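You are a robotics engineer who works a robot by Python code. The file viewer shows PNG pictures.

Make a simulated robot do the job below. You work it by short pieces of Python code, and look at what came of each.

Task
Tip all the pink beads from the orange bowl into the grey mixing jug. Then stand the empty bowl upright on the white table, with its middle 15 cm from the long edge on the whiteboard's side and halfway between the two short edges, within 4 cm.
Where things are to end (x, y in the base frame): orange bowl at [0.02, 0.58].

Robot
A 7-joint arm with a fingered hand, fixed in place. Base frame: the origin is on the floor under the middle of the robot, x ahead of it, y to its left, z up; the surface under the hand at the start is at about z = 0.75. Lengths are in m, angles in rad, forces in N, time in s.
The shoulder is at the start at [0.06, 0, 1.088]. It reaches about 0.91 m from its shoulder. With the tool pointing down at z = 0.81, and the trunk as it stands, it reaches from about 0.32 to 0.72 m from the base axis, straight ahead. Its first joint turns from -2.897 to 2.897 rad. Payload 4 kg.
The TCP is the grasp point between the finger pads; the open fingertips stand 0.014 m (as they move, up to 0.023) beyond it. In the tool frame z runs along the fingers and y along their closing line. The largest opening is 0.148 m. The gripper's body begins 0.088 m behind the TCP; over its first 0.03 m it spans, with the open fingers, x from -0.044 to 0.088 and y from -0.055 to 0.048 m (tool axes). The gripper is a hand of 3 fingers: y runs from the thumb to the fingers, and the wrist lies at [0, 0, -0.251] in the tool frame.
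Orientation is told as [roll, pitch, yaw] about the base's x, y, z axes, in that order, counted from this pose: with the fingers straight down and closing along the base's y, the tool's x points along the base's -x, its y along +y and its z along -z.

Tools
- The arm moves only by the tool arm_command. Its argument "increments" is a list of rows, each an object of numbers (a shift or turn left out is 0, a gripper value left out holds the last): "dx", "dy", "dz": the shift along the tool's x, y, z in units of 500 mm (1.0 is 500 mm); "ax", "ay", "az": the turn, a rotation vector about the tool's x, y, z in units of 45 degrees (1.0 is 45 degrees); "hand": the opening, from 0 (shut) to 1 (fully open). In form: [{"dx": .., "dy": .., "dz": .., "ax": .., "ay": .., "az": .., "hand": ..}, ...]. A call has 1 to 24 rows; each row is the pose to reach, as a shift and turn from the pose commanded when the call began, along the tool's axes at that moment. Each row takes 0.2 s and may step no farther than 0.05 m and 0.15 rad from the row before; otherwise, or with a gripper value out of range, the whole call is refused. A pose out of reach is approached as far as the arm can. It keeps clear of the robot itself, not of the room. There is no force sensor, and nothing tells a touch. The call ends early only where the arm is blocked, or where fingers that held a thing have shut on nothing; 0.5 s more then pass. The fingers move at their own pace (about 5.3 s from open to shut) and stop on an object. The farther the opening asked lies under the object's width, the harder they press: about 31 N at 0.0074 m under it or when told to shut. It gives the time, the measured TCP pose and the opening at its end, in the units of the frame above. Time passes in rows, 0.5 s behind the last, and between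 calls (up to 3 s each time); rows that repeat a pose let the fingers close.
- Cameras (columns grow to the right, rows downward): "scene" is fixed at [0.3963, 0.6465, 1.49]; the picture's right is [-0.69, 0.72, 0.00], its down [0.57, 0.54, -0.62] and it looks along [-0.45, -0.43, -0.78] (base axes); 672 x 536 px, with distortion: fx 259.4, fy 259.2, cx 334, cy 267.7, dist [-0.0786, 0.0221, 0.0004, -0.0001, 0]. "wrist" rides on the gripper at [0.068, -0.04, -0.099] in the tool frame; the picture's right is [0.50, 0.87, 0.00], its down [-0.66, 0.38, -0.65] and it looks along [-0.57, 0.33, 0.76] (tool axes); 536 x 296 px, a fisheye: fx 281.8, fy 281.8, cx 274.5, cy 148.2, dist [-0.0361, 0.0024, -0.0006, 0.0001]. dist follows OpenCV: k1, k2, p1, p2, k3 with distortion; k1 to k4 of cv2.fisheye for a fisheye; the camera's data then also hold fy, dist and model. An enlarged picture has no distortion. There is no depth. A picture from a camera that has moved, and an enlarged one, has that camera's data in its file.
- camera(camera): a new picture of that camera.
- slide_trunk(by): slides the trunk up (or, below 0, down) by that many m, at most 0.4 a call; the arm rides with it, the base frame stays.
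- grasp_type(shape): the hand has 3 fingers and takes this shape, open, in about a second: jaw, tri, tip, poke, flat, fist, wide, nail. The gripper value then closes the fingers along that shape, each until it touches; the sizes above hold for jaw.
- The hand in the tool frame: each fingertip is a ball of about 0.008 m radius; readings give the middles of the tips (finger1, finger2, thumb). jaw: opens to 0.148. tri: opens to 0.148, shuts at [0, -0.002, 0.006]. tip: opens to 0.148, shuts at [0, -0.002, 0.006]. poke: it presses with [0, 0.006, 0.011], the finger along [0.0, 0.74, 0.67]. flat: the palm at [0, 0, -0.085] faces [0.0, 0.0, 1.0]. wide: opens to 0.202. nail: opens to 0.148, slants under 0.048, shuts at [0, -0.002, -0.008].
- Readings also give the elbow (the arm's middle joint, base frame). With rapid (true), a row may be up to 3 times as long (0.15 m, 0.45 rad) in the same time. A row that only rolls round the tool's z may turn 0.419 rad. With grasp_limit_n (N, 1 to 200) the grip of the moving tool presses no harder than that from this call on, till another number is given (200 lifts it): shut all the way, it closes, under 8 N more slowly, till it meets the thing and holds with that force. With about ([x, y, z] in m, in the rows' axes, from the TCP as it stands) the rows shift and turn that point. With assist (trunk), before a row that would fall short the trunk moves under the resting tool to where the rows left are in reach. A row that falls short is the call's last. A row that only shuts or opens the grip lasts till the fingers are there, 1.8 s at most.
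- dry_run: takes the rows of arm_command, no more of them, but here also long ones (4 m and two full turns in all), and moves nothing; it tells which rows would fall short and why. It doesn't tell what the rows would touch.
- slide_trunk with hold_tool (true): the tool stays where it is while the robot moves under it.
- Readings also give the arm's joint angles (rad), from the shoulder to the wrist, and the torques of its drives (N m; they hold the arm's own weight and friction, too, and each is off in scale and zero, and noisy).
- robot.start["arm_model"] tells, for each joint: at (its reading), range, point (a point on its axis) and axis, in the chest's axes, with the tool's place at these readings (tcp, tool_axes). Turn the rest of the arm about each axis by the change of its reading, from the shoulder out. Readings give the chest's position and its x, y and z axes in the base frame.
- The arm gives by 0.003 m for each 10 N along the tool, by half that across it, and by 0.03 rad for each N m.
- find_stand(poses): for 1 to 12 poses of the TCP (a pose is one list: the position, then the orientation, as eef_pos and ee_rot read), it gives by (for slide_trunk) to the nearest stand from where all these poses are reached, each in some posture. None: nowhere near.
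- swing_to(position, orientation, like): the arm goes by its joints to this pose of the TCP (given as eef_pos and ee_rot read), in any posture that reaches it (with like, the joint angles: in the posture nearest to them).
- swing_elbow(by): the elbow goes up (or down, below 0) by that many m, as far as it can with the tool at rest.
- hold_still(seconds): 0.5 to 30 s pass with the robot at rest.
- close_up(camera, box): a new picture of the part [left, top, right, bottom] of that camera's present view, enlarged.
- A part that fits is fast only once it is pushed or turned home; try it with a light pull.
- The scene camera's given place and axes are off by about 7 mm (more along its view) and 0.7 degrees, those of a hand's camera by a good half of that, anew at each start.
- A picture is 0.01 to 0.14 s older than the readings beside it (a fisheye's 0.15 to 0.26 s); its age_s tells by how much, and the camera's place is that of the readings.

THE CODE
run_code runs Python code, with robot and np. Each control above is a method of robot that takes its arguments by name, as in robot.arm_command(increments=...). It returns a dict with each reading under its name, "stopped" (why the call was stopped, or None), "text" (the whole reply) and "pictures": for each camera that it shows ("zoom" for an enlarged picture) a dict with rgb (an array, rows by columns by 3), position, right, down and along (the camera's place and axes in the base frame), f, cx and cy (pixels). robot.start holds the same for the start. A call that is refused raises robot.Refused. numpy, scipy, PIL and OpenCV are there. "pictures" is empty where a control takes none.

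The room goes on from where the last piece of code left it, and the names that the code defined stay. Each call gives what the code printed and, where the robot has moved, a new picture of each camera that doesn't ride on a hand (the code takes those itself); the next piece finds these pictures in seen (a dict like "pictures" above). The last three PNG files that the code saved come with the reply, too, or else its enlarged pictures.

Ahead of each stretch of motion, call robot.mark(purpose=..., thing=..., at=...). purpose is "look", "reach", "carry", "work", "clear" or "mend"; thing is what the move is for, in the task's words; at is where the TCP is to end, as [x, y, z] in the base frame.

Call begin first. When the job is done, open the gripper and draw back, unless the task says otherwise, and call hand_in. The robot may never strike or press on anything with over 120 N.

Request:
begin()

```text
The code runs in /workdir/runs/start0.
t: 0.0
eef_pos: [0.3548, 0.3067, 1.1458]
ee_rot: [0.0, -0.001, 0.002]
opening: 0.1479
shape: jaw
fingertips: [[0.0708, 0.0413, 0.0059], [-0.0707, 0.0408, 0.0065], [-0.0005, -0.0823, 0.0068]]
joint angles: [-0.613, 0.194, 0.23, 1.541, -0.044, 1.412, -0.726]
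joint torques: [0.88, -10.12, 0.1, -5.74, -0.13, 0.09, 0.02]
elbow: [0.1388, 0.066, 1.4108]
trunk travel left (down, up): [-0.523, 0.067]
chest position: [0.0003, -0.0, 1.0864]
chest axes: [[1.0, 0.0, 0.0], [0.0, 1.0, -0.0001], [0.0, 0.0001, 1.0]]
at 0 s; pictures: scene
```

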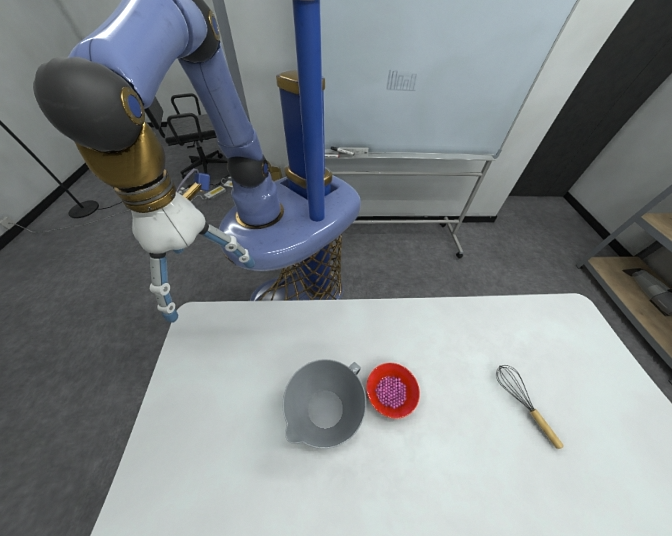

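```python
print(robot.start.keys())
print(robot.start['text'])
print(robot.start['arm_model'])
p=robot.start['pictures']['scene']
print({k:v for k,v in p.items() if k!='rgb'})
from PIL import Image
z=robot.close_up(camera='scene',box=[270,340,440,470])
print({k:v for k,v in z['pictures']['zoom'].items() if k!='rgb'}, z['pictures']['zoom']['rgb'].shape)
Image.fromarray(z['pictures']['zoom']['rgb']).save('z1.png')
w=robot.camera(camera='wrist')
print({k:v for k,v in w['pictures']['wrist'].items() if k!='rgb'})
Image.fromarray(w['pictures']['wrist']['rgb']).save('w1.png')
```

```text
dict_keys(['stopped', 'text', 't', 'eef_pos', 'ee_rot', 'opening', 'shape', 'fingertips', 'joint angles', 'joint torques', 'elbow', 'trunk travel left (down, up)', 'chest position', 'chest axes', 'pictures', 'arm_model'])
t: 0.0
eef_pos: [0.3548, 0.3067, 1.1458]
ee_rot: [0.0, -0.001, 0.002]
opening: 0.1479
shape: jaw
fingertips: [[0.0708, 0.0413, 0.0059], [-0.0707, 0.0408, 0.0065], [-0.0005, -0.0823, 0.0068]]
joint angles: [-0.613, 0.194, 0.23, 1.541, -0.044, 1.412, -0.726]
joint torques: [0.88, -10.12, 0.1, -5.74, -0.13, 0.09, 0.02]
elbow: [0.1388, 0.066, 1.4108]
trunk travel left (down, up): [-0.523, 0.067]
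chest position: [0.0003, -0.0, 1.0864]
chest axes: [[1.0, 0.0, 0.0], [0.0, 1.0, -0.0001], [0.0, 0.0001, 1.0]]
{'at': [-0.61209, 0.19286, 0.22969, 1.5413, -0.04381, 1.41232, -0.72588], 'range': [[-2.86234, 2.86234], [-1.46608, 2.05949], [-2.56563, 2.56563], [0.03491, 2.56563], [-2.86234, 2.86234], [-2.00713, 2.00713], [-3.00197, 3.00197]], 'point': [[0.06, -0.0001, -0.1617], [0.06, -0.0001, 0.0002], [0.0758, 0.011, 0.0993], [0.1366, 0.0637, 0.3237], [0.2095, 0.1434, 0.3435], [0.3537, 0.3058, 0.3088], [0.3537, 0.3058, 0.2388]], 'axis': [[0.0, 0.0001, -1.0], [-0.5746, 0.8184, 0.0001], [0.1569, 0.11, 0.9815], [-0.7423, 0.6686, 0.0437], [0.6557, 0.7384, -0.1576], [-0.7476, 0.6641, 0.0005], [-0.0002, 0.0005, -1.0]], 'slides': [False, False, False, False, False, False, False], 'tcp': [0.3536, 0.3059, 0.0581], 'tool_axes': [[-1.0, 0.0004, 0.0002], [0.0004, 1.0, 0.0005], [-0.0002, 0.0005, -1.0]]}
{'position': array([0.3963, 0.6465, 1.49  ]), 'right': array([-0.6905,  0.7234,  0.    ]), 'down': array([ 0.5657,  0.5399, -0.6233]), 'along': array([-0.4509, -0.4304, -0.782 ]), 'f': 259.4, 'cx': 334.0, 'cy': 267.7, 'fy': 259.2, 'dist': array([-0.0786,  0.0221,  0.0004, -0.0001,  0.    ]), 'model': 'radial', 'age_s': 0.049}
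{'position': array([0.3963, 0.6465, 1.49  ]), 'right': array([-0.6905,  0.7234,  0.    ]), 'down': array([ 0.5657,  0.5399, -0.6233]), 'along': array([-0.4509, -0.4304, -0.782 ]), 'f': 975.9, 'cx': 251.8, 'cy': -269.1, 'age_s': 0.049} (538, 672, 3)
{'position': array([0.2849, 0.2669, 1.2444]), 'right': array([-0.4991,  0.8665,  0.002 ]), 'down': array([0.6567, 0.3766, 0.6534]), 'along': array([ 0.5655,  0.3274, -0.757 ]), 'f': 281.8, 'cx': 274.5, 'cy': 148.2, 'fy': 281.8, 'dist': array([-0.0361,  0.0024, -0.0006,  0.0001]), 'model': 'fisheye', 'age_s': 0.21}
at 0 s; pictures: z1.png, w1.png
```

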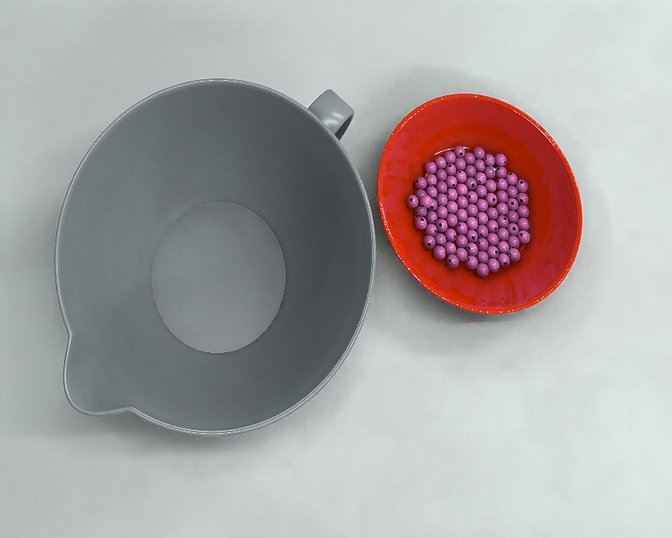

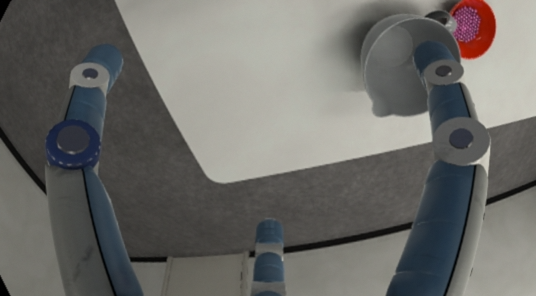

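```python
import cv2
from scipy.spatial.transform import Rotation as Rot
def ray(p,u,v):
    pts=np.array([[[u,v]]],float)
    K=np.array([[p['f'],0,p['cx']],[0,p.get('fy',p['f']),p['cy']],[0,0,1]])
    if p.get('model')=='fisheye':
        x,y=cv2.fisheye.undistortPoints(pts,K,np.array(p['dist']))[0,0]
    elif p.get('model')=='radial':
        x,y=cv2.undistortPointsIter(pts,K,np.array(p['dist']),None,None,(3,100,1e-9))[0,0]
    else:
        x=(u-p['cx'])/p['f'];y=(v-p['cy'])/p['f']
    d=x*p['right']+y*p['down']+p['along']
    return np.array(p['position']),d/np.linalg.norm(d)
def onz(p,u,v,z):
    o,d=ray(p,u,v);return o+d*(z-o[2])/d[2]
def proj(p,X):
    X=np.atleast_2d(X)-p['position']
    c=np.stack([X@p['right'],X@p['down'],X@p['along']],1)
    K=np.array([[p['f'],0,p['cx']],[0,p.get('fy',p['f']),p['cy']],[0,0,1]])
    if p.get('model')=='fisheye':
        return cv2.fisheye.projectPoints(c[None],np.zeros(3),np.zeros(3),K,np.array(p['dist']))[0][0]
    d=np.array(p['dist']) if p.get('model')=='radial' else np.zeros(5)
    return cv2.projectPoints(c,np.zeros(3),np.zeros(3),K,d)[0][:,0]
S0=robot.start['pictures']['scene']; Z1=z['pictures']['zoom']; W1=w['pictures']['wrist']
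for uv in [(186,302),(583,294),(380,298),(92,535),(170,320),(671,402),(600,312),(325,410),(392,392),(499,370),(560,445)]:
    print(uv,onz(S0,*uv,0.75))
for uv in [(116,0),(207,175),(225,182),(420,140),(535,117)]:
    print(uv,onz(W1,*uv,0.75))
zw=robot.close_up(camera='wrist',box=[345,0,515,130])['pictures']['zoom']
print({k:v for k,v in zw.items() if k!='rgb'},zw['rgb'].shape)
Image.fromarray(zw['rgb']).resize((zw['rgb'].shape[1]*2,zw['rgb'].shape[0]*2),Image.LANCZOS).save('zw.png')
zb=robot.close_up(camera='scene',box=[350,355,435,425])['pictures']['zoom']
Image.fromarray(zb['rgb']).save('zb.png')
print({k:v for k,v in zb.items() if k!='rgb'},zb['rgb'].shape)
```

```text
(186, 302) [ 0.42189011 -0.02011014  0.75      ]
(583, 294) [-0.55749445  0.96468927  0.75      ]
(380, 298) [-0.04282371  0.44023812  0.75      ]
(92, 535) [0.8300763  0.36584349 0.75      ]
(170, 320) [0.49183245 0.00507886 0.75      ]
(671, 402) [-0.32449927  1.22024601  0.75      ]
(600, 312) [-0.51611751  1.02659475  0.75      ]
(325, 410) [0.32511845 0.54648271 0.75      ]
(392, 392) [0.17057087 0.64589457 0.75      ]
(499, 370) [-0.08557901  0.83923746  0.75      ]
(560, 445) [-0.01080828  1.02900542  0.75      ]
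(116, 0) [0.48217916 0.0350684  0.75      ]
(207, 175) [0.82087014 0.37472928 0.75      ]
(225, 182) [0.82098076 0.42634063 0.75      ]
(420, 140) [0.44872287 0.78424541 0.75      ]
(535, 117) [0.13835213 1.12152238 0.75      ]
{'position': array([0.2849, 0.2669, 1.2444]), 'right': array([-0.4991,  0.8665,  0.002 ]), 'down': array([0.6567, 0.3766, 0.6534]), 'along': array([ 0.5655,  0.3274, -0.757 ]), 'f': 447.9, 'cx': -115.1, 'cy': 483.2, 'age_s': 0.21} (536, 536, 3)
{'position': array([0.3963, 0.6465, 1.49  ]), 'right': array([-0.6905,  0.7234,  0.    ]), 'down': array([ 0.5657,  0.5399, -0.6233]), 'along': array([-0.4509, -0.4304, -0.782 ]), 'f': 1854.2, 'cx': -96.6, 'cy': -630.1, 'age_s': 0.049} (538, 672, 3)
at 0 s; pictures: zw.png, zb.png
```

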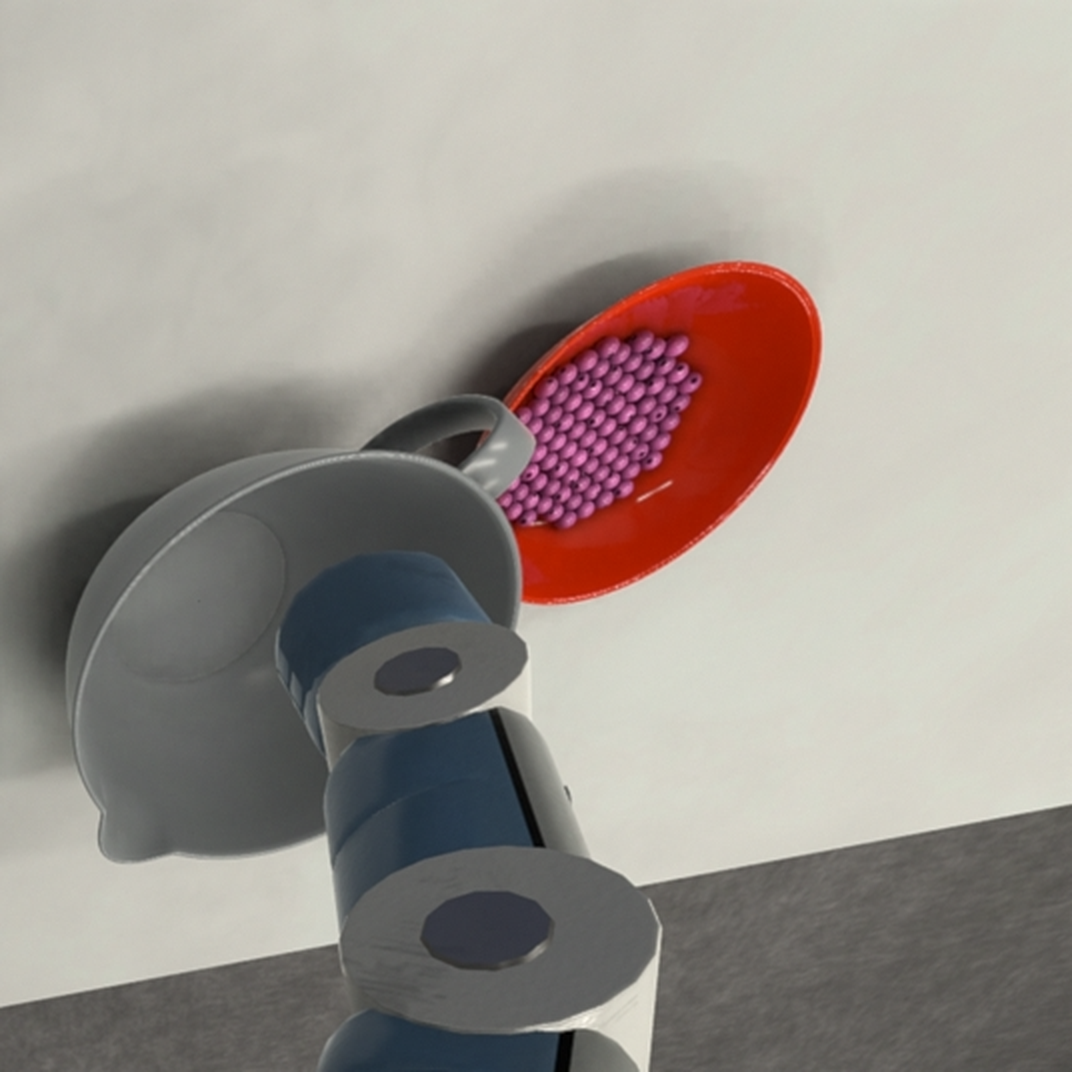

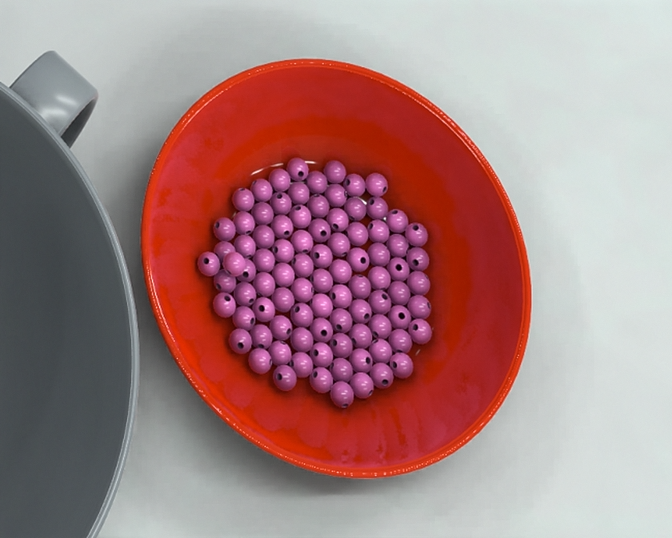

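```python
from scipy.optimize import least_squares
def redmask(im):
    im=im.astype(int);return ((im[...,0]-im[...,1]>60)&(im[...,0]>90)).astype(np.uint8)
def outline(p):
    m=redmask(p['rgb']);m=cv2.morphologyEx(m,cv2.MORPH_CLOSE,np.ones((5,5)))
    c=max(cv2.findContours(m,cv2.RETR_EXTERNAL,cv2.CHAIN_APPROX_NONE)[0],key=cv2.contourArea)[:,0]
    return c
cb=outline(zb)[::10]; cw=outline(zw)[::4]
cw=np.array([q for q in cw if q[0]>275 or q[1]<195])
def fitc(obs,x0):
    rays=[[ray(p,*q) for q in c] for p,c in obs]
    def f(x):
        r=[]
        for rr in rays:
            for o,d in rr:
                P=o+d*(x[2]-o[2])/d[2]
                r.append(np.hypot(*(P[:2]-x[:2]))-x[3])
        return np.array(r)
    s=least_squares(f,x0,loss='soft_l1',f_scale=0.002);return s.x,np.std(s.fun)
print(fitc([(zb,cb),(zw,cw)],[0.18,0.64,0.8,0.07]))
for zz in [0.78,0.8,0.82]:
  for p,c in [(zb,cb),(zw,cw)]:
    P=np.array([onz(p,*q,zz) for q in c])
    s=least_squares(lambda x:np.hypot(*(P[:,:2]-x[:2]).T)-x[2],[.18,.64,.07]);print(zz,s.x,np.std(s.fun))
jz=[(214,79),(160,91),(110,126),(75,180),(57,240),(57,295),(180,430),(230,435),(290,413),(340,362),(369,300),(376,245),(366,190),(340,142),(300,103),(260,85)]
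jw=np.array([(330,453),(400,455),(460,473),(500,510),(521,560),(520,610),(250,478),(180,530),(120,598),(85,670),(74,730),(85,790),(230,857),(290,848)])/2
print(fitc([(Z1,jz),(zw,jw)],[0.33,0.56,0.87,0.09]))
jb=[(219,201),(180,215),(153,270),(165,322),(220,353),(270,325),(286,275),(268,223)]
jbw=np.array([(230,511),(265,523),(286,570),(275,620),(240,660),(180,682),(135,672)])/2
print(fitc([(Z1,jb),(zw,jbw)],[0.33,0.56,0.76,0.05]))
```

```text
(array([0.17366138, 0.64338954, 0.79170631, 0.06801298]), np.float64(0.002333880362871965))
0.78 [0.1717609  0.64331539 0.06843679] 0.0001582753791468351
0.78 [0.16489631 0.65430735 0.06873787] 0.00047920143356024994
0.8 [0.17808594 0.64340509 0.066509  ] 0.0001538169177624143
0.8 [0.17006442 0.63762314 0.06577758] 0.0004585639902544619
0.82 [0.18441099 0.6434948  0.0645812 ] 0.00014935845637798842
0.82 [0.17523254 0.62093893 0.06281729] 0.0004379265469486893
(array([0.3177215 , 0.54714723, 0.86196476, 0.09213637]), np.float64(0.003036977193566645))
(array([0.31779921, 0.54681091, 0.7549749 , 0.04620011]), np.float64(0.00329907721835067))
at 0 s; pictures: none, as the robot has not moved
```

```python
zh=robot.close_up(camera='scene',box=[110,160,290,335])['pictures']['zoom']
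Image.fromarray(zh['rgb']).resize((1344,1076),Image.LANCZOS).save('zh.png')
Image.fromarray(W1['rgb']).resize((1072,592),Image.LANCZOS).save('w1.png')
R0=np.array([[-1,0,0],[0,1,0],[0,0,-1.]])
def Rof(rpy): return Rot.from_euler('xyz',rpy).as_matrix()@R0
def rpyof(R): return Rot.from_matrix(R@R0.T).as_euler('xyz')
P=np.array(robot.start['eef_pos']);R=Rof(robot.start['ee_rot'])
print(proj(zh,[P+R@np.array(t) for t in robot.start['fingertips']])*2)
print(proj(W1,[P+R@np.array(t) for t in robot.start['fingertips']])*2)
```

```text
[[1029.26354744  641.86956467]
 [ 576.9039779   947.88830482]
 [ 610.55036048  561.53282622]]
[[866.69478046 122.82632578]
 [547.86872905 455.84496413]
 [226.38242496 124.37686822]]
at 0 s; pictures: zh.png, w1.png
```

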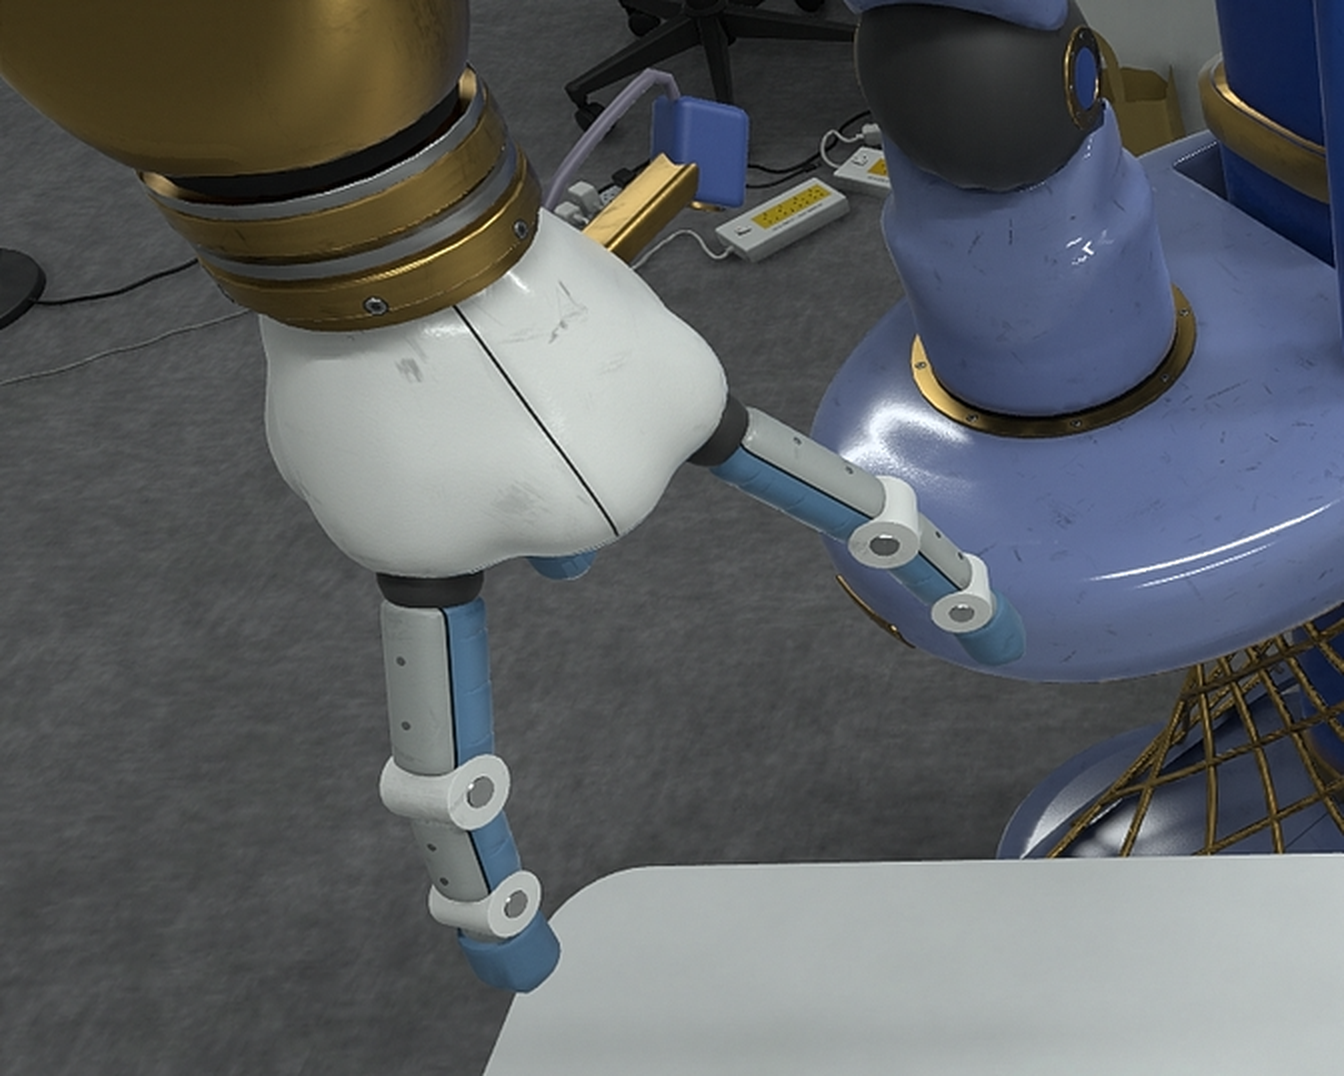

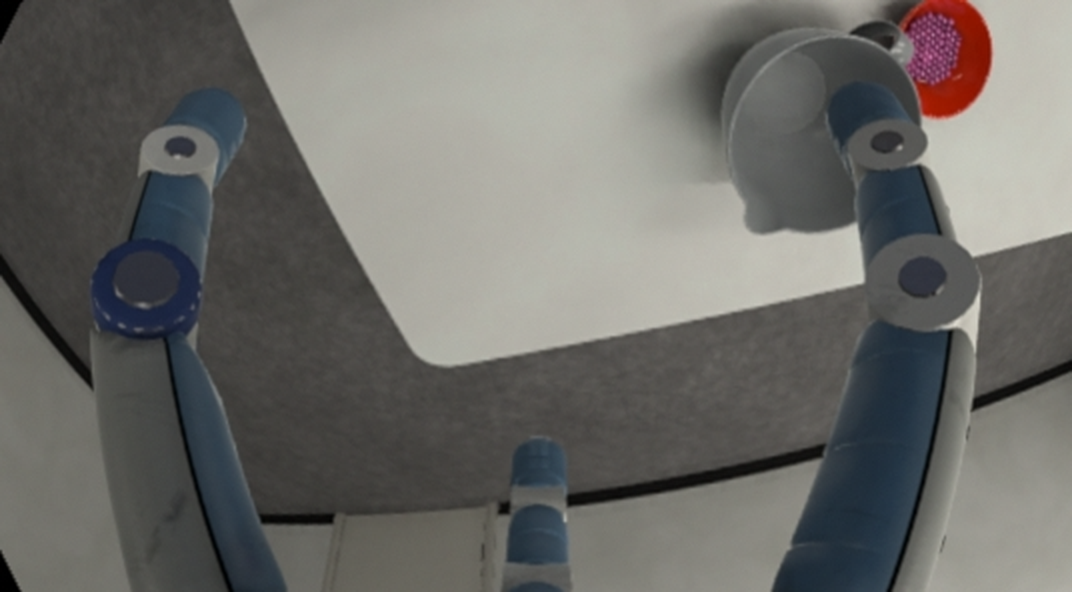

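```python
def totool(p,u,v,P,R,n,off):
    o,d=ray(p,u,v);o=R.T@(o-P);d=R.T@d
    t=(off-o@n)/(d@n);return o+t*d
er=np.array([.866,.5,0]);n=np.array([.5,-.866,0])
for uv,off in [((887,141),.009),((922,277),.010),((866,118),0),((880,590),0),((896,205),0),((910,400),0)]:
    X=totool(W1,uv[0]/2,uv[1]/2,P,R,n,off);print(uv,X@er,X[2])
for uv,off in [((961,613),-.009),((884,545),-.010),((997,637),0),((715,430),0)]:
    X=totool(zh,uv[0]/2,uv[1]/2,P,R,n,off);print(uv,X@er,X[2])
AM=robot.start['arm_model']
def fk(q,chest=np.array([0,0,1.0864]),full=False):
    T=np.eye(4);pts=[]
    for i in range(7):
        a=np.array(AM['axis'][i]);a=a/np.linalg.norm(a);pt=np.array(AM['point'][i])
        pts.append(T[:3,:3]@pt+T[:3,3]+chest)
        Ri=Rot.from_rotvec(a*(q[i]-AM['at'][i])).as_matrix()
        Ti=np.eye(4);Ti[:3,:3]=Ri;Ti[:3,3]=pt-Ri@pt
        T=T@Ti
    Pp=T[:3,:3]@np.array(AM['tcp'])+T[:3,3]+chest;Rr=T[:3,:3]@np.array(AM['tool_axes']).T
    return (Pp,Rr,pts) if full else (Pp,Rr)
print(fk(robot.start['joint angles']))
pt=np.array(AM['point']);print(np.linalg.norm(pt[3]-pt[1]),np.linalg.norm(pt[5]-pt[3]))
def row(P,R,Pt,Rt,hand=None):
    d=R.T@(np.array(Pt)-P)/0.5;a=Rot.from_matrix(R.T@Rt).as_rotvec()/(np.pi/4)
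    r=dict(dx=d[0],dy=d[1],dz=d[2],ax=a[0],ay=a[1],az=a[2]);r={k:float(v) for k,v in r.items()}
    if hand is not None:r['hand']=float(hand)
    return r
print(robot.dry_run(increments=[row(P,R,[.174,.643,.93],R0),row(P,R,[.174,.643,.78],R0)])['text'])
```

```text
(887, 141) 0.07659066406988468 -0.01621735131685942
(922, 277) 0.0645721583139845 -0.049235015945361685
(866, 118) 0.08262264804872213 0.0072635541209152
(880, 590) 0.0446668190568178 -0.08352773894683299
(896, 205) 0.07312443524210958 -0.022937503532852746
(910, 400) 0.05688689281199399 -0.06015354217891351
(961, 613) 0.06857119286102786 -0.02159691395361968
(884, 545) 0.057318783319861254 -0.05398456136136798
(997, 637) 0.07361946501696424 0.0011683040815467782
(715, 430) 0.029615444827835402 -0.09300036751145296
(array([0.35342879, 0.30637659, 1.14412781]), array([[-9.99999460e-01, -9.50865033e-04, -6.14093680e-04],
       [-9.50906621e-04,  9.99999726e-01,  2.30471641e-04],
       [ 6.13674234e-04,  2.31135515e-04, -9.99999930e-01]]))
0.33851181663274327 0.3255254675136801
every row is in reach
fingertips at the last pose, as now bent (base frame): [[0.102, 0.684, 0.774], [0.244, 0.684, 0.774], [0.173, 0.561, 0.774]]
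at 0 s; pictures: scene
```

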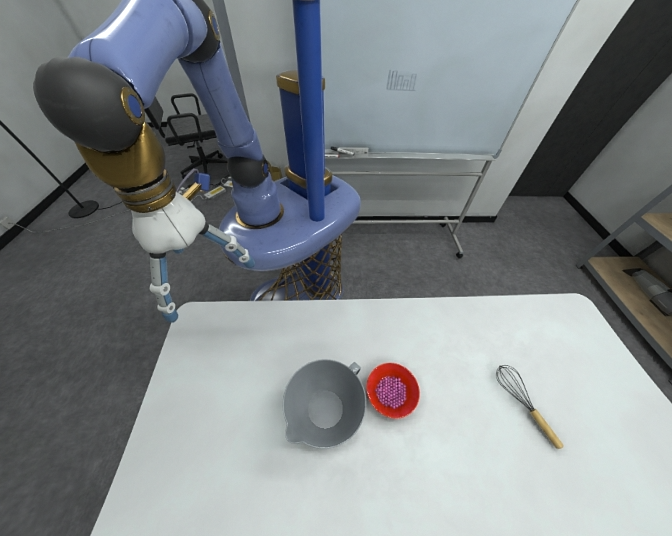

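```python
za=robot.close_up(camera='scene',box=[150,290,195,330])['pictures']['zoom']
zc=robot.close_up(camera='scene',box=[220,232,265,272])['pictures']['zoom']
ims=[]
for p,i in [(za,1),(zc,0)]:
    im=p['rgb'].copy();q=proj(p,[P+R@np.array(robot.start['fingertips'][i])])[0];print(q,p['f'])
    cv2.circle(im,tuple(int(x) for x in q),3,(255,0,0),-1);ims.append(im)
Image.fromarray(np.hstack(ims)).save('tips.png')
from scipy.ndimage import map_coordinates,gaussian_filter
def edgepts(p,poly,n=8,hw=6):
    g=gaussian_filter(p['rgb'].astype(float).mean(2),0.7);out=[]
    for a,b in zip(poly[:-1],poly[1:]):
        a=np.array(a,float);b=np.array(b,float);t=(b-a)/np.linalg.norm(b-a);nn=np.array([-t[1],t[0]])
        for s in np.linspace(.05,.95,n):
            c=a+(b-a)*s;k=np.arange(-hw,hw,.1);pts=c+k[:,None]*nn
            v=map_coordinates(g,[pts[:,1],pts[:,0]],order=3,mode='nearest');j=np.argmax(abs(np.gradient(v)));out.append(pts[j])
    return np.array(out)
E={'near':[(S0,edgepts(S0,[(195,301),(245,300)],4)),(S0,edgepts(S0,[(350,298),(570,293)]))],
 'left':[(S0,edgepts(S0,[(165,335),(130,430),(93,530)],5)),(W1,edgepts(W1,[(117,3),(160,90),(203,168)],5))],
 'right':[(S0,edgepts(S0,[(600,312),(668,398)]))],
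 'far':[(W1,edgepts(W1,[(240,180),(330,163),(425,143)],5)),(W1,edgepts(W1,[(492,126),(533,117)],3))]}
for k,v in E.items():
    for p,c in v:
        X=np.array([onz(p,*q,.75) for q in c]);print(k,np.round(X@np.array([.709,.705,0]),3),np.round(X@np.array([-.705,.709,0]),3))
```

```text
[457.22136734 335.5994385 ] 3321.4
[512.682029   430.66998262] 3427.6
near [0.283 0.283 0.281 0.281] [-0.272 -0.22  -0.169 -0.118]
near [0.281 0.282 0.281 0.28  0.28  0.28  0.279 0.279] [0.278 0.373 0.47  0.569 0.669 0.772 0.879 0.987]
left [0.421 0.487 0.548 0.603 0.653 0.675 0.721 0.762 0.799 0.832] [-0.336 -0.335 -0.334 -0.334 -0.333 -0.333 -0.332 -0.331 -0.331 -0.331]
left [0.384 0.43  0.477 0.525 0.574 0.595 0.643 0.694 0.748 0.807] [-0.319 -0.318 -0.318 -0.318 -0.318 -0.318 -0.318 -0.318 -0.317 -0.317]
right [0.375 0.416 0.455 0.49  0.524 0.555 0.585 0.612] [1.09  1.091 1.091 1.092 1.092 1.092 1.092 1.092]
far [0.886 0.886 0.885 0.885 0.884 0.885 0.886 0.885 0.885 0.884] [-0.223 -0.168 -0.115 -0.063 -0.012  0.012  0.066  0.122  0.181  0.242]
far [0.884 0.883 0.883] [0.497 0.578 0.671]
at 0 s; pictures: tips.png
```

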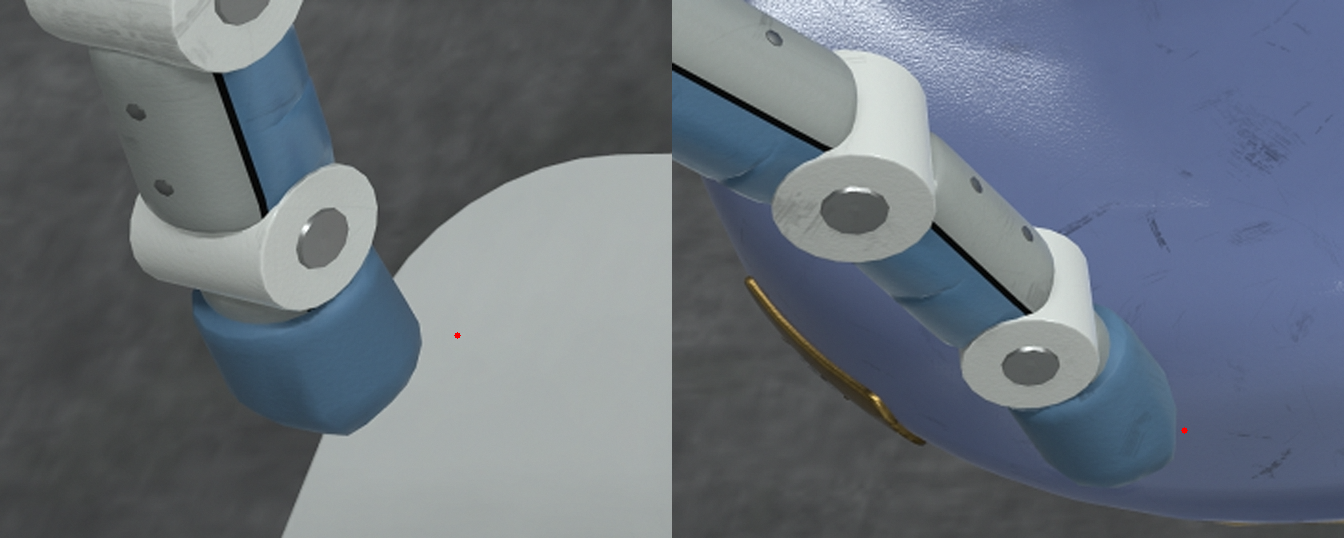

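```python
def adj(p,e):
    q=dict(p);M=np.stack([p['right'],p['down'],p['along']],1)
    q['position']=np.array(p['position'])+M@e[:3];M2=M@Rot.from_rotvec(e[3:]).as_matrix()
    q['right'],q['down'],q['along']=M2.T;return q
def camrays(p,c):
    M=np.stack([p['right'],p['down'],p['along']],1)
    return np.array([np.linalg.solve(M,ray(p,*q)[1]) for q in c])
OBS=[]  # (cam, pic, rays, kind, data)
def add(cam,p,c,kind,data=None): OBS.append((cam,{k:v for k,v in p.items() if k!='rgb'},camrays(p,c),kind,data))
tips0=[P+R@np.array(t) for t in robot.start['fingertips']]
add(0,za,[(325,350)],'pt',tips0[1]);add(0,zc,[(440,420)],'pt',tips0[0])
for uv,t in zip([(866,120),(540,460),(210,122)],tips0): add(1,W1,[np.array(uv)/2],'pt',t)
add(0,zb,cb[::6],'bowl');add(1,zw,cw[::5],'bowl');add(0,Z1,jz,'jug');add(1,zw,jw,'jug');add(0,Z1,jb,'jb');add(1,zw,jbw,'jb')
for k,v in E.items():
    for p,c in v: add(0 if p is S0 else 1,p,c,k)
def resid(x):
    e=[x[:6],x[6:12]];bowl=x[12:16];jug=x[16:20];jbb=np.r_[jug[:2],x[20:22]];zt,ang=x[22:24];ed=dict(zip(['near','far','left','right'],x[24:28]))
    nn=np.array([np.cos(ang),np.sin(ang),0]);uu=np.array([-np.sin(ang),np.cos(ang),0])
    r=[e[0][:3]/np.array([.005,.005,.008]),e[0][3:]/.008,e[1][:3]/.003,e[1][3:]/.005,[(zt-.75)/.004]]
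    for cam,p,rs,kind,data in OBS:
        q=adj(p,e[cam]);M=np.stack([q['right'],q['down'],q['along']],1);D=rs@M.T;o=q['position']
        if kind=='pt':
            v=data-o;d=D[0]/np.linalg.norm(D[0]);r.append((v-(v@d)*d)/.0015)
        elif kind in('bowl','jug','jb'):
            c={'bowl':bowl,'jug':jug,'jb':jbb}[kind];X=o+D*((c[2]-o[2])/D[:,2])[:,None]
            r.append((np.hypot(*(X[:,:2]-c[:2]).T)-c[3])/.0015)
        else:
            X=o+D*((zt-o[2])/D[:,2])[:,None];r.append((X@(nn if kind in('near','far') else uu)-ed[kind])/.002)
    return np.concatenate(r)
x0=np.r_[np.zeros(12),.174,.643,.795,.068,.32,.547,.86,.092,.755,.046,.75,.783,.28,.885,-.32,1.09]
def bundle():
    s=least_squares(resid,x0);sd=np.sqrt(np.diag(np.linalg.inv(s.jac.T@s.jac)))
    np.set_printoptions(precision=4,suppress=True,linewidth=150)
    for nme,a,b in [('scene',0,6),('wrist',6,12),('bowl',12,16),('jug',16,22),('table',22,28)]: print(nme,s.x[a:b],sd[a:b])
    print(np.std(s.fun));return s.x
X=bundle()
print('handle',[onz(adj(Z1,X[:6]),*q,.855) for q in [(330,90),(353,110)]],'spout',onz(adj(Z1,X[:6]),70,405,X[18]))
a=X[23];print('target',np.array([np.cos(a),np.sin(a)])*(X[24]+.15)+np.array([-np.sin(a),np.cos(a)])*(X[26]+X[27])/2)
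```

```text
scene [ 0.0017 -0.0003  0.0115 -0.002   0.0094 -0.0036] [0.0025 0.0019 0.004  0.0036 0.0045 0.0033]
wrist [ 0.0024 -0.0002  0.0026  0.0014  0.0002 -0.0018] [0.001  0.001  0.0012 0.0034 0.0037 0.0032]
bowl [0.1673 0.646  0.7898 0.0669] [0.0024 0.0037 0.0047 0.0007]
jug [0.3128 0.5495 0.8612 0.0914 0.7558 0.0443] [0.0014 0.0025 0.0037 0.0009 0.0052 0.0007]
table [ 0.7502  0.788   0.2828  0.8834 -0.3178  1.0975] [0.004  0.0042 0.0033 0.005  0.0039 0.0104]
0.3512068929814863
handle [array([0.2017, 0.5408, 0.855 ]), array([0.2012, 0.5593, 0.855 ])] spout [0.4213 0.5495 0.8612]
target [0.0289 0.5818]
at 0 s; pictures: none, as the robot has not moved
```

```python
def Rz(a): return Rot.from_euler('z',a,degrees=True).as_matrix()
JC=X[16:18].copy();JZ=X[18]
lipdir_t=np.array([-.866,-.5,0])
LIP=lipdir_t*0.067+np.array([0,0,-0.005])
def pourpose(az,tilt,back,h):
    d=np.array([np.cos(np.radians(az)),np.sin(np.radians(az)),0])
    Rt=Rot.from_rotvec(np.cross([0,0,1],d)*np.radians(tilt)).as_matrix()@Rz(az+30)@R0
    lip=np.r_[JC,JZ+h]-d*back
    return lip-Rt@LIP,Rt
Rg=Rz(-25)@R0
for az in(-55,-70,-85):
    poses=[([.167,.642,.88],Rg),([.167,.646,.785],Rg),([.167,.642,.88],Rg),pourpose(az,10,.09,.075)]+[pourpose(az,t,.02,.02) for t in(30,50,70,90,105,50)]+[([.025,.58,.9],Rg),([.025,.58,.785],Rg)]
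    print(az,robot.dry_run(increments=[row(P,R,*p) for p in poses])['text'])
    for p in poses[4:9]: print(p[0],np.linalg.norm(p[0]-p[1][:,2]*.251-np.array([.06,0,1.087])))
```

```text
-55 would fall short: row 4 (row 4: the arm is stretched; short by 0.041 m and 0.07 rad; another posture of the arm reaches the last pose; with assist the robot looks for a place from which the rows are in reach)
fingertips at the last pose, as now bent (base frame): [[-0.023, 0.648, 0.779], [0.106, 0.587, 0.779], [-0.011, 0.506, 0.779]]
[0.2666 0.6155 0.9104] 0.5849263072123981
[0.2744 0.6043 0.9293] 0.5523723746933783
[0.2855 0.5885 0.9425] 0.5384165619775813
[0.2985 0.57   0.9482] 0.5461742821093543
[0.3085 0.5557 0.9472] 0.565352731175801
-70 would fall short: row 4 (row 4: the arm is stretched; short by 0.088 m and 0.227 rad; another posture of the arm reaches the last pose; with assist the robot looks for a place from which the rows are in reach)
fingertips at the last pose, as now bent (base frame): [[-0.023, 0.648, 0.779], [0.106, 0.587, 0.779], [-0.011, 0.506, 0.779]]
[0.2853 0.6252 0.9104] 0.5752514052056545
[0.2899 0.6124 0.9293] 0.5232833063602733
[0.2965 0.5943 0.9425] 0.4928624095458153
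[0.3042 0.573  0.9482] 0.49183985036136046
[0.3102 0.5566 0.9472] 0.5108700565397105
-85 would fall short: row 4 (row 4: the arm is stretched; short by 0.121 m and 0.419 rad; another posture of the arm reaches the last pose; with assist the robot looks for a place from which the rows are in reach)
fingertips at the last pose, as now bent (base frame): [[-0.023, 0.648, 0.779], [0.106, 0.587, 0.779], [-0.011, 0.506, 0.779]]
[0.3058 0.6298 0.9104] 0.5677369187271304
[0.307  0.6162 0.9293] 0.49988286394392284
[0.3086 0.597  0.9425] 0.4549348130893238
[0.3106 0.5745 0.9482] 0.44581394695569443
[0.3121 0.557  0.9472] 0.4648883916752494
at 0 s; pictures: scene
```

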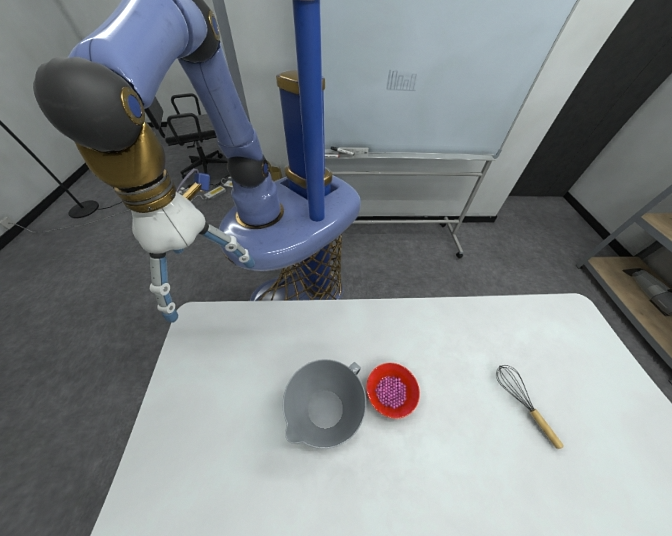

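```python
def tiltR(az,tilt):
    d=np.array([np.cos(np.radians(az)),np.sin(np.radians(az)),0])
    return Rot.from_rotvec(np.cross([0,0,1],d)*np.radians(tilt)).as_matrix()@Rz(az+30)@R0
for az in(-55,-65):
    poses=[([.167,.642,.88],Rg),([.167,.646,.785],Rg),([.167,.642,.86],tiltR(-55,3)),([.18,.637,.925],tiltR(-55,10)),pourpose(az,20,.025,.045)]+[pourpose(az,t,.02,.02) for t in(35,50,70,90,105,50)]+[pourpose(az,25,.025,.05),([.15,.6,.94],tiltR(-55,8)),([.025,.58,.87],Rg),([.025,.58,.785],Rg)]
    print(az,robot.dry_run(increments=[row(P,R,*p) for p in poses])['text'])
    print([round(float(np.linalg.norm(p[0]-p[1][:,2]*.251-np.array([.06,0,1.087]))),3) for p in poses])
```

```text
-55 every row is in reach
fingertips at the last pose, as now bent (base frame): [[-0.023, 0.648, 0.779], [0.106, 0.587, 0.779], [-0.011, 0.506, 0.779]]
[0.652, 0.657, 0.642, 0.624, 0.611, 0.575, 0.552, 0.538, 0.546, 0.565, 0.552, 0.601, 0.591, 0.582, 0.583]
-65 every row is in reach
fingertips at the last pose, as now bent (base frame): [[-0.023, 0.648, 0.779], [0.106, 0.587, 0.779], [-0.011, 0.506, 0.779]]
[0.652, 0.657, 0.642, 0.624, 0.612, 0.565, 0.532, 0.507, 0.509, 0.528, 0.532, 0.598, 0.591, 0.582, 0.583]
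at 0 s; pictures: scene
```

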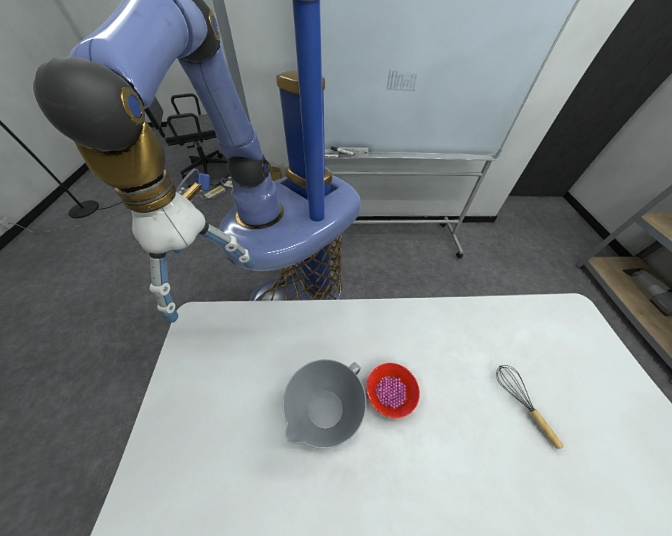

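```python
from scipy.spatial.transform import Slerp
from scipy.interpolate import CubicSpline
CUR=[P.copy(),R.copy()]
def send(poses,hands=None,**kw):
    rows=[row(CUR[0],CUR[1],p[0],p[1],None if hands is None else hands[i]) for i,p in enumerate(poses)]
    r=robot.arm_command(increments=rows,**kw)
    print(r['text'])
    if r['stopped'] is None: CUR[0]=np.array(poses[-1][0],float);CUR[1]=poses[-1][1].copy()
    else: CUR[0]=np.array(r['eef_pos']);CUR[1]=Rof(r['ee_rot'])
    return r
def bez(pts,s):
    pts=[np.array(p,float) for p in pts]
    while len(pts)>1: pts=[a*(1-s)+b*s for a,b in zip(pts[:-1],pts[1:])]
    return pts[0]
def ease(n):
    t=np.arange(1,n+1)/n;return 0.35*t+0.65*(3*t*t-2*t**3)
def slerp(Ra,Rb,s): return Ra@Rot.from_rotvec(Rot.from_matrix(Ra.T@Rb).as_rotvec()*s).as_matrix()
def steps(poses):
    pp=[tuple(CUR)]+list(poses)
    return max(np.linalg.norm(a[0]-b[0]) for a,b in zip(pp[:-1],pp[1:])),max(Rot.from_matrix(a[1].T@b[1]).magnitude() for a,b in zip(pp[:-1],pp[1:]))
pre=np.array([.167,.644,.855])
poses=[(bez([CUR[0],[.18,.625,.98],pre],s),slerp(CUR[1],Rg,s)) for s in ease(16)]
print(steps(poses),[round(float(np.linalg.norm(p[0]-p[1][:,2]*.251-np.array([.06,0,1.087]))),3) for p in poses])
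dr=robot.dry_run(increments=[row(P,R,*p) for p in poses])['text'];print(dr)
assert steps(poses)[0]<.05 and dr.startswith('every')
robot.mark(purpose='reach',thing='orange bowl',at=[.167,.646,.785])
r=robot.grasp_type(shape='wide');print(r['fingertips'],r['opening'])
r=send(poses,[0.85]*len(poses))
w2=robot.camera(camera='wrist');W2=w2['pictures']['wrist']
Image.fromarray(W2['rgb']).resize((1072,592),Image.LANCZOS).save('w2.png')
```

```text
(np.float64(0.04658352680500608), 0.03616036811735561) [0.526, 0.527, 0.531, 0.539, 0.549, 0.563, 0.578, 0.593, 0.608, 0.622, 0.632, 0.641, 0.646, 0.65, 0.652, 0.653]
every row is in reach
fingertips at the last pose, as now bent (base frame): [[0.119, 0.711, 0.849], [0.248, 0.651, 0.849], [0.131, 0.57, 0.849]]
[[0.0943, 0.0548, -0.0114], [-0.0933, 0.0548, -0.0107], [-0.0002, -0.1072, -0.0127]] 0.2014
t: 4.6
eef_pos: [0.1664, 0.6431, 0.8557]
ee_rot: [-0.006, -0.003, -0.436]
opening: 0.1692
shape: wide
fingertips: [[0.0804, 0.047, -0.001], [-0.0811, 0.0463, -0.0014], [-0.0005, -0.0937, -0.0009]]
joint angles: [-1.347, 1.267, 0.215, 0.574, -0.211, 1.318, 0.335]
joint torques: [0.78, -21.44, 0.67, -5.61, -0.11, 0.01, 0.07]
elbow: [0.1238, 0.3243, 1.1515]
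joints allow a turn about the tool's z of: [2.793, -3.491]
trunk travel left (down, up): [-0.523, 0.067]
chest position: [0.0003, 0.0001, 1.0864]
chest axes: [[1.0, 0.0, 0.0], [0.0, 1.0, -0.0002], [0.0, 0.0002, 1.0]]
at 5 s; pictures: scene, w2.png
```

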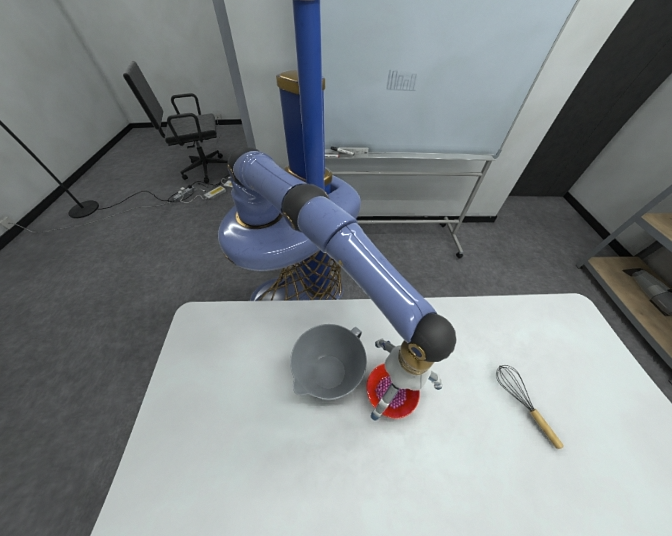

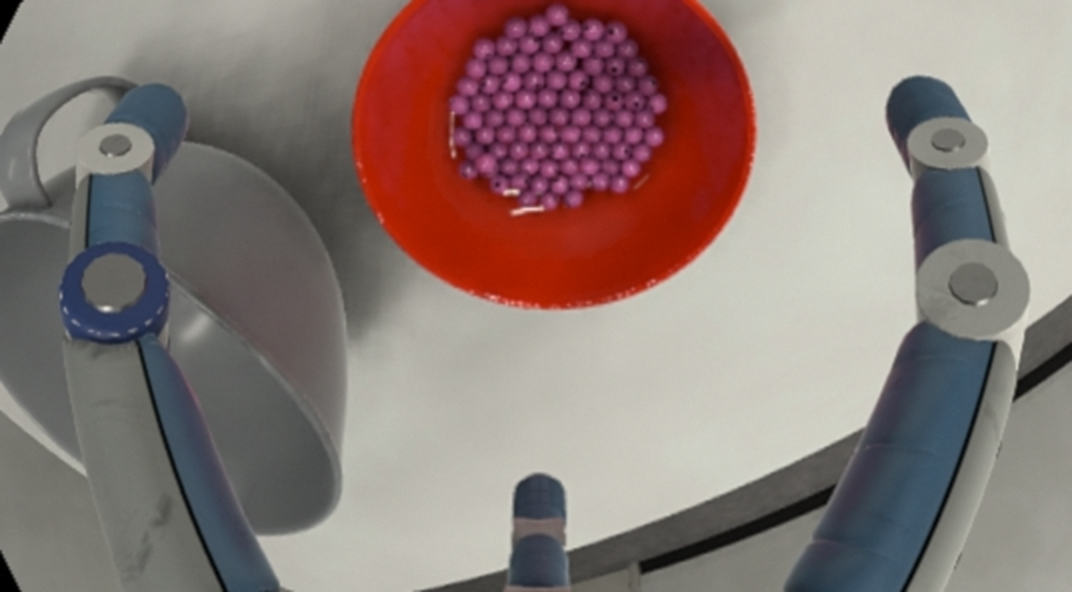

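```python
S2=seen['scene']
Z2=robot.close_up(camera='scene',box=[280,305,450,435])['pictures']['zoom']
Image.fromarray(Z2['rgb']).resize((1344,1076),Image.LANCZOS).save('z2.png')
th=np.linspace(0,2*np.pi,100);rim=np.c_[JC[0]+.092*np.cos(th),JC[1]+.092*np.sin(th),np.full(100,JZ)]
rim=np.vstack([rim,[[.2,.54,.858],[.2,.56,.858]]])
print([round(float(min(np.linalg.norm(rim-(p[0]+p[1]@np.array(t)),axis=1).min() for t in r['fingertips'])),3) for p in poses])
```

```text
[0.291, 0.271, 0.249, 0.226, 0.203, 0.182, 0.162, 0.14, 0.113, 0.086, 0.063, 0.045, 0.032, 0.025, 0.023, 0.024]
at 5 s; pictures: z2.png
```

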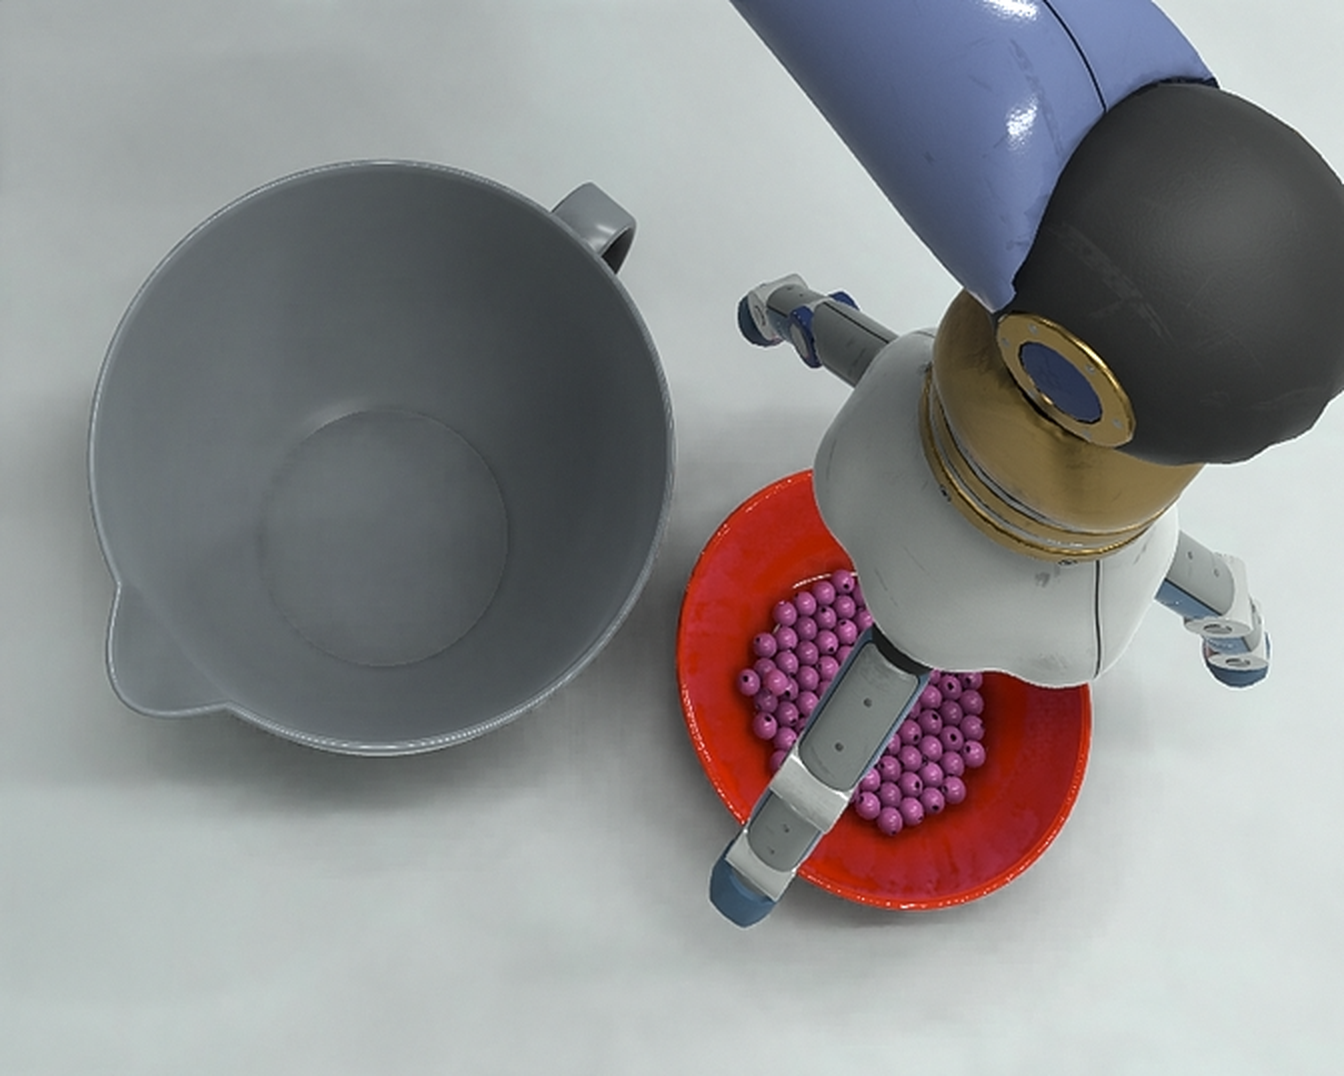

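```python
P2=np.array(w2['eef_pos']) if 'eef_pos' in w2 else np.array(r['eef_pos']);R2=Rof(r['ee_rot'])
tips2=[P2+R2@np.array(t) for t in r['fingertips']]
c2=np.array([q for q in outline(W2) if q[1]>3])[::12]
add(1,W2,c2,'bowl')
for uv,t in zip([(922,112),(539,497),(152,118)],tips2): add(1,W2,[np.array(uv)/2],'pt',t)
for uv,t in zip([(1236,657),(742,893),(768,316)],tips2): add(0,Z2,[np.array(uv)/2],'pt',t)
X=bundle()
j2=np.array([(385,159),(280,177),(190,235),(120,330),(88,450),(103,550),(300,742),(400,756),(510,722),(610,635),(668,520),(675,440),(650,320),(540,203),(470,171)])/2
j2w=np.array([(20,210),(60,216),(180,283),(250,352),(310,430),(340,485),(325,522),(280,534),(40,432)])/2
print(fitc([(adj(Z2,X[:6]),j2),(adj(W2,X[6:12]),j2w)],[.25,.48,.86,.09]))
Pj=np.array([onz(adj(Z2,X[:6]),*q,X[18]) for q in j2]);print(least_squares(lambda x:np.hypot(*(Pj[:,:2]-x[:2]).T)-x[2],[.25,.48,.09]).x)
print('handle',[onz(adj(Z2,X[:6]),q[0]/2,q[1]/2,.855) for q in [(590,183),(636,222)]])
print('bead ring', fitc([(adj(zb,X[:6]),[(298,168),(376,184),(416,234),(420,332),(342,394),(260,360),(224,304),(224,228),(243,198)]),(adj(W2,X[6:12]),np.array([(556,15),(617,30),(658,102),(652,137),(620,184),(574,198),(470,170),(458,104),(484,48)])/2)],[.167,.646,.76,.04]))
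```

```text
scene [ 0.0018 -0.0001  0.012  -0.003   0.0101 -0.0019] [0.0019 0.0018 0.0014 0.0031 0.0032 0.002 ]
wrist [ 0.0031 -0.0012  0.0026 -0.0001 -0.0014  0.0002] [0.0007 0.0007 0.0008 0.0025 0.0021 0.0016]
bowl [0.1681 0.6466 0.7897 0.0667] [0.0007 0.0006 0.0011 0.0003]
jug [0.3131 0.55   0.8609 0.0914 0.7556 0.0442] [0.0007 0.0007 0.0014 0.0003 0.0022 0.0005]
table [ 0.7503  0.7858  0.2836  0.8836 -0.3161  1.0974] [0.004  0.0024 0.0029 0.0045 0.0032 0.0065]
0.3871377000713316
(array([0.2398, 0.4914, 0.8622, 0.0916]), np.float64(0.0012773443101582686))
[0.2399 0.4916 0.0919]
handle [array([0.1295, 0.4831, 0.855 ]), array([0.1296, 0.5037, 0.855 ])]
bead ring (array([0.1667, 0.6481, 0.7605, 0.0375]), np.float64(0.0010904062514224986))
at 5 s; pictures: none, as the robot has not moved
```

```python
JC=np.array([.2399,.4915]);JZ=.8615
G=np.array([.1685,.6472,.7855])
robot.mark(purpose='reach',thing='orange bowl',at=G.tolist())
poses=[(CUR[0]+(G-CUR[0])*s,Rg) for s in ease(5)]
r=send(poses+[poses[-1]],[.83,.81,.79,.78,.78,0.0],grasp_limit_n=15)
W3=robot.camera(camera='wrist')['pictures']['wrist']
Image.fromarray(W3['rgb']).resize((1072,592),Image.LANCZOS).save('w3.png')
Z3=robot.close_up(camera='scene',box=[280,305,450,435])['pictures']['zoom']
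Image.fromarray(Z3['rgb']).save('z3.png')
```

```text
t: 7.9
eef_pos: [0.1666, 0.6455, 0.7844]
ee_rot: [-0.006, -0.001, -0.436]
opening: 0.1213
shape: wide
fingertips: [[0.0589, 0.0336, 0.006], [-0.0583, 0.0327, 0.0058], [-0.0012, -0.0695, 0.0059]]
joint angles: [-1.36, 1.419, 0.208, 0.478, -0.215, 1.258, 0.325]
joint torques: [0.92, -21.95, 0.59, -5.68, -0.07, 0.03, 0.03]
elbow: [0.1235, 0.3326, 1.1024]
joints allow a turn about the tool's z of: [2.793, -3.491]
trunk travel left (down, up): [-0.523, 0.067]
chest position: [0.0003, 0.0002, 1.0864]
chest axes: [[1.0, 0.0, 0.0], [0.0, 1.0, -0.0003], [0.0, 0.0003, 1.0]]
at 8 s; pictures: scene, w3.png, z3.png
```

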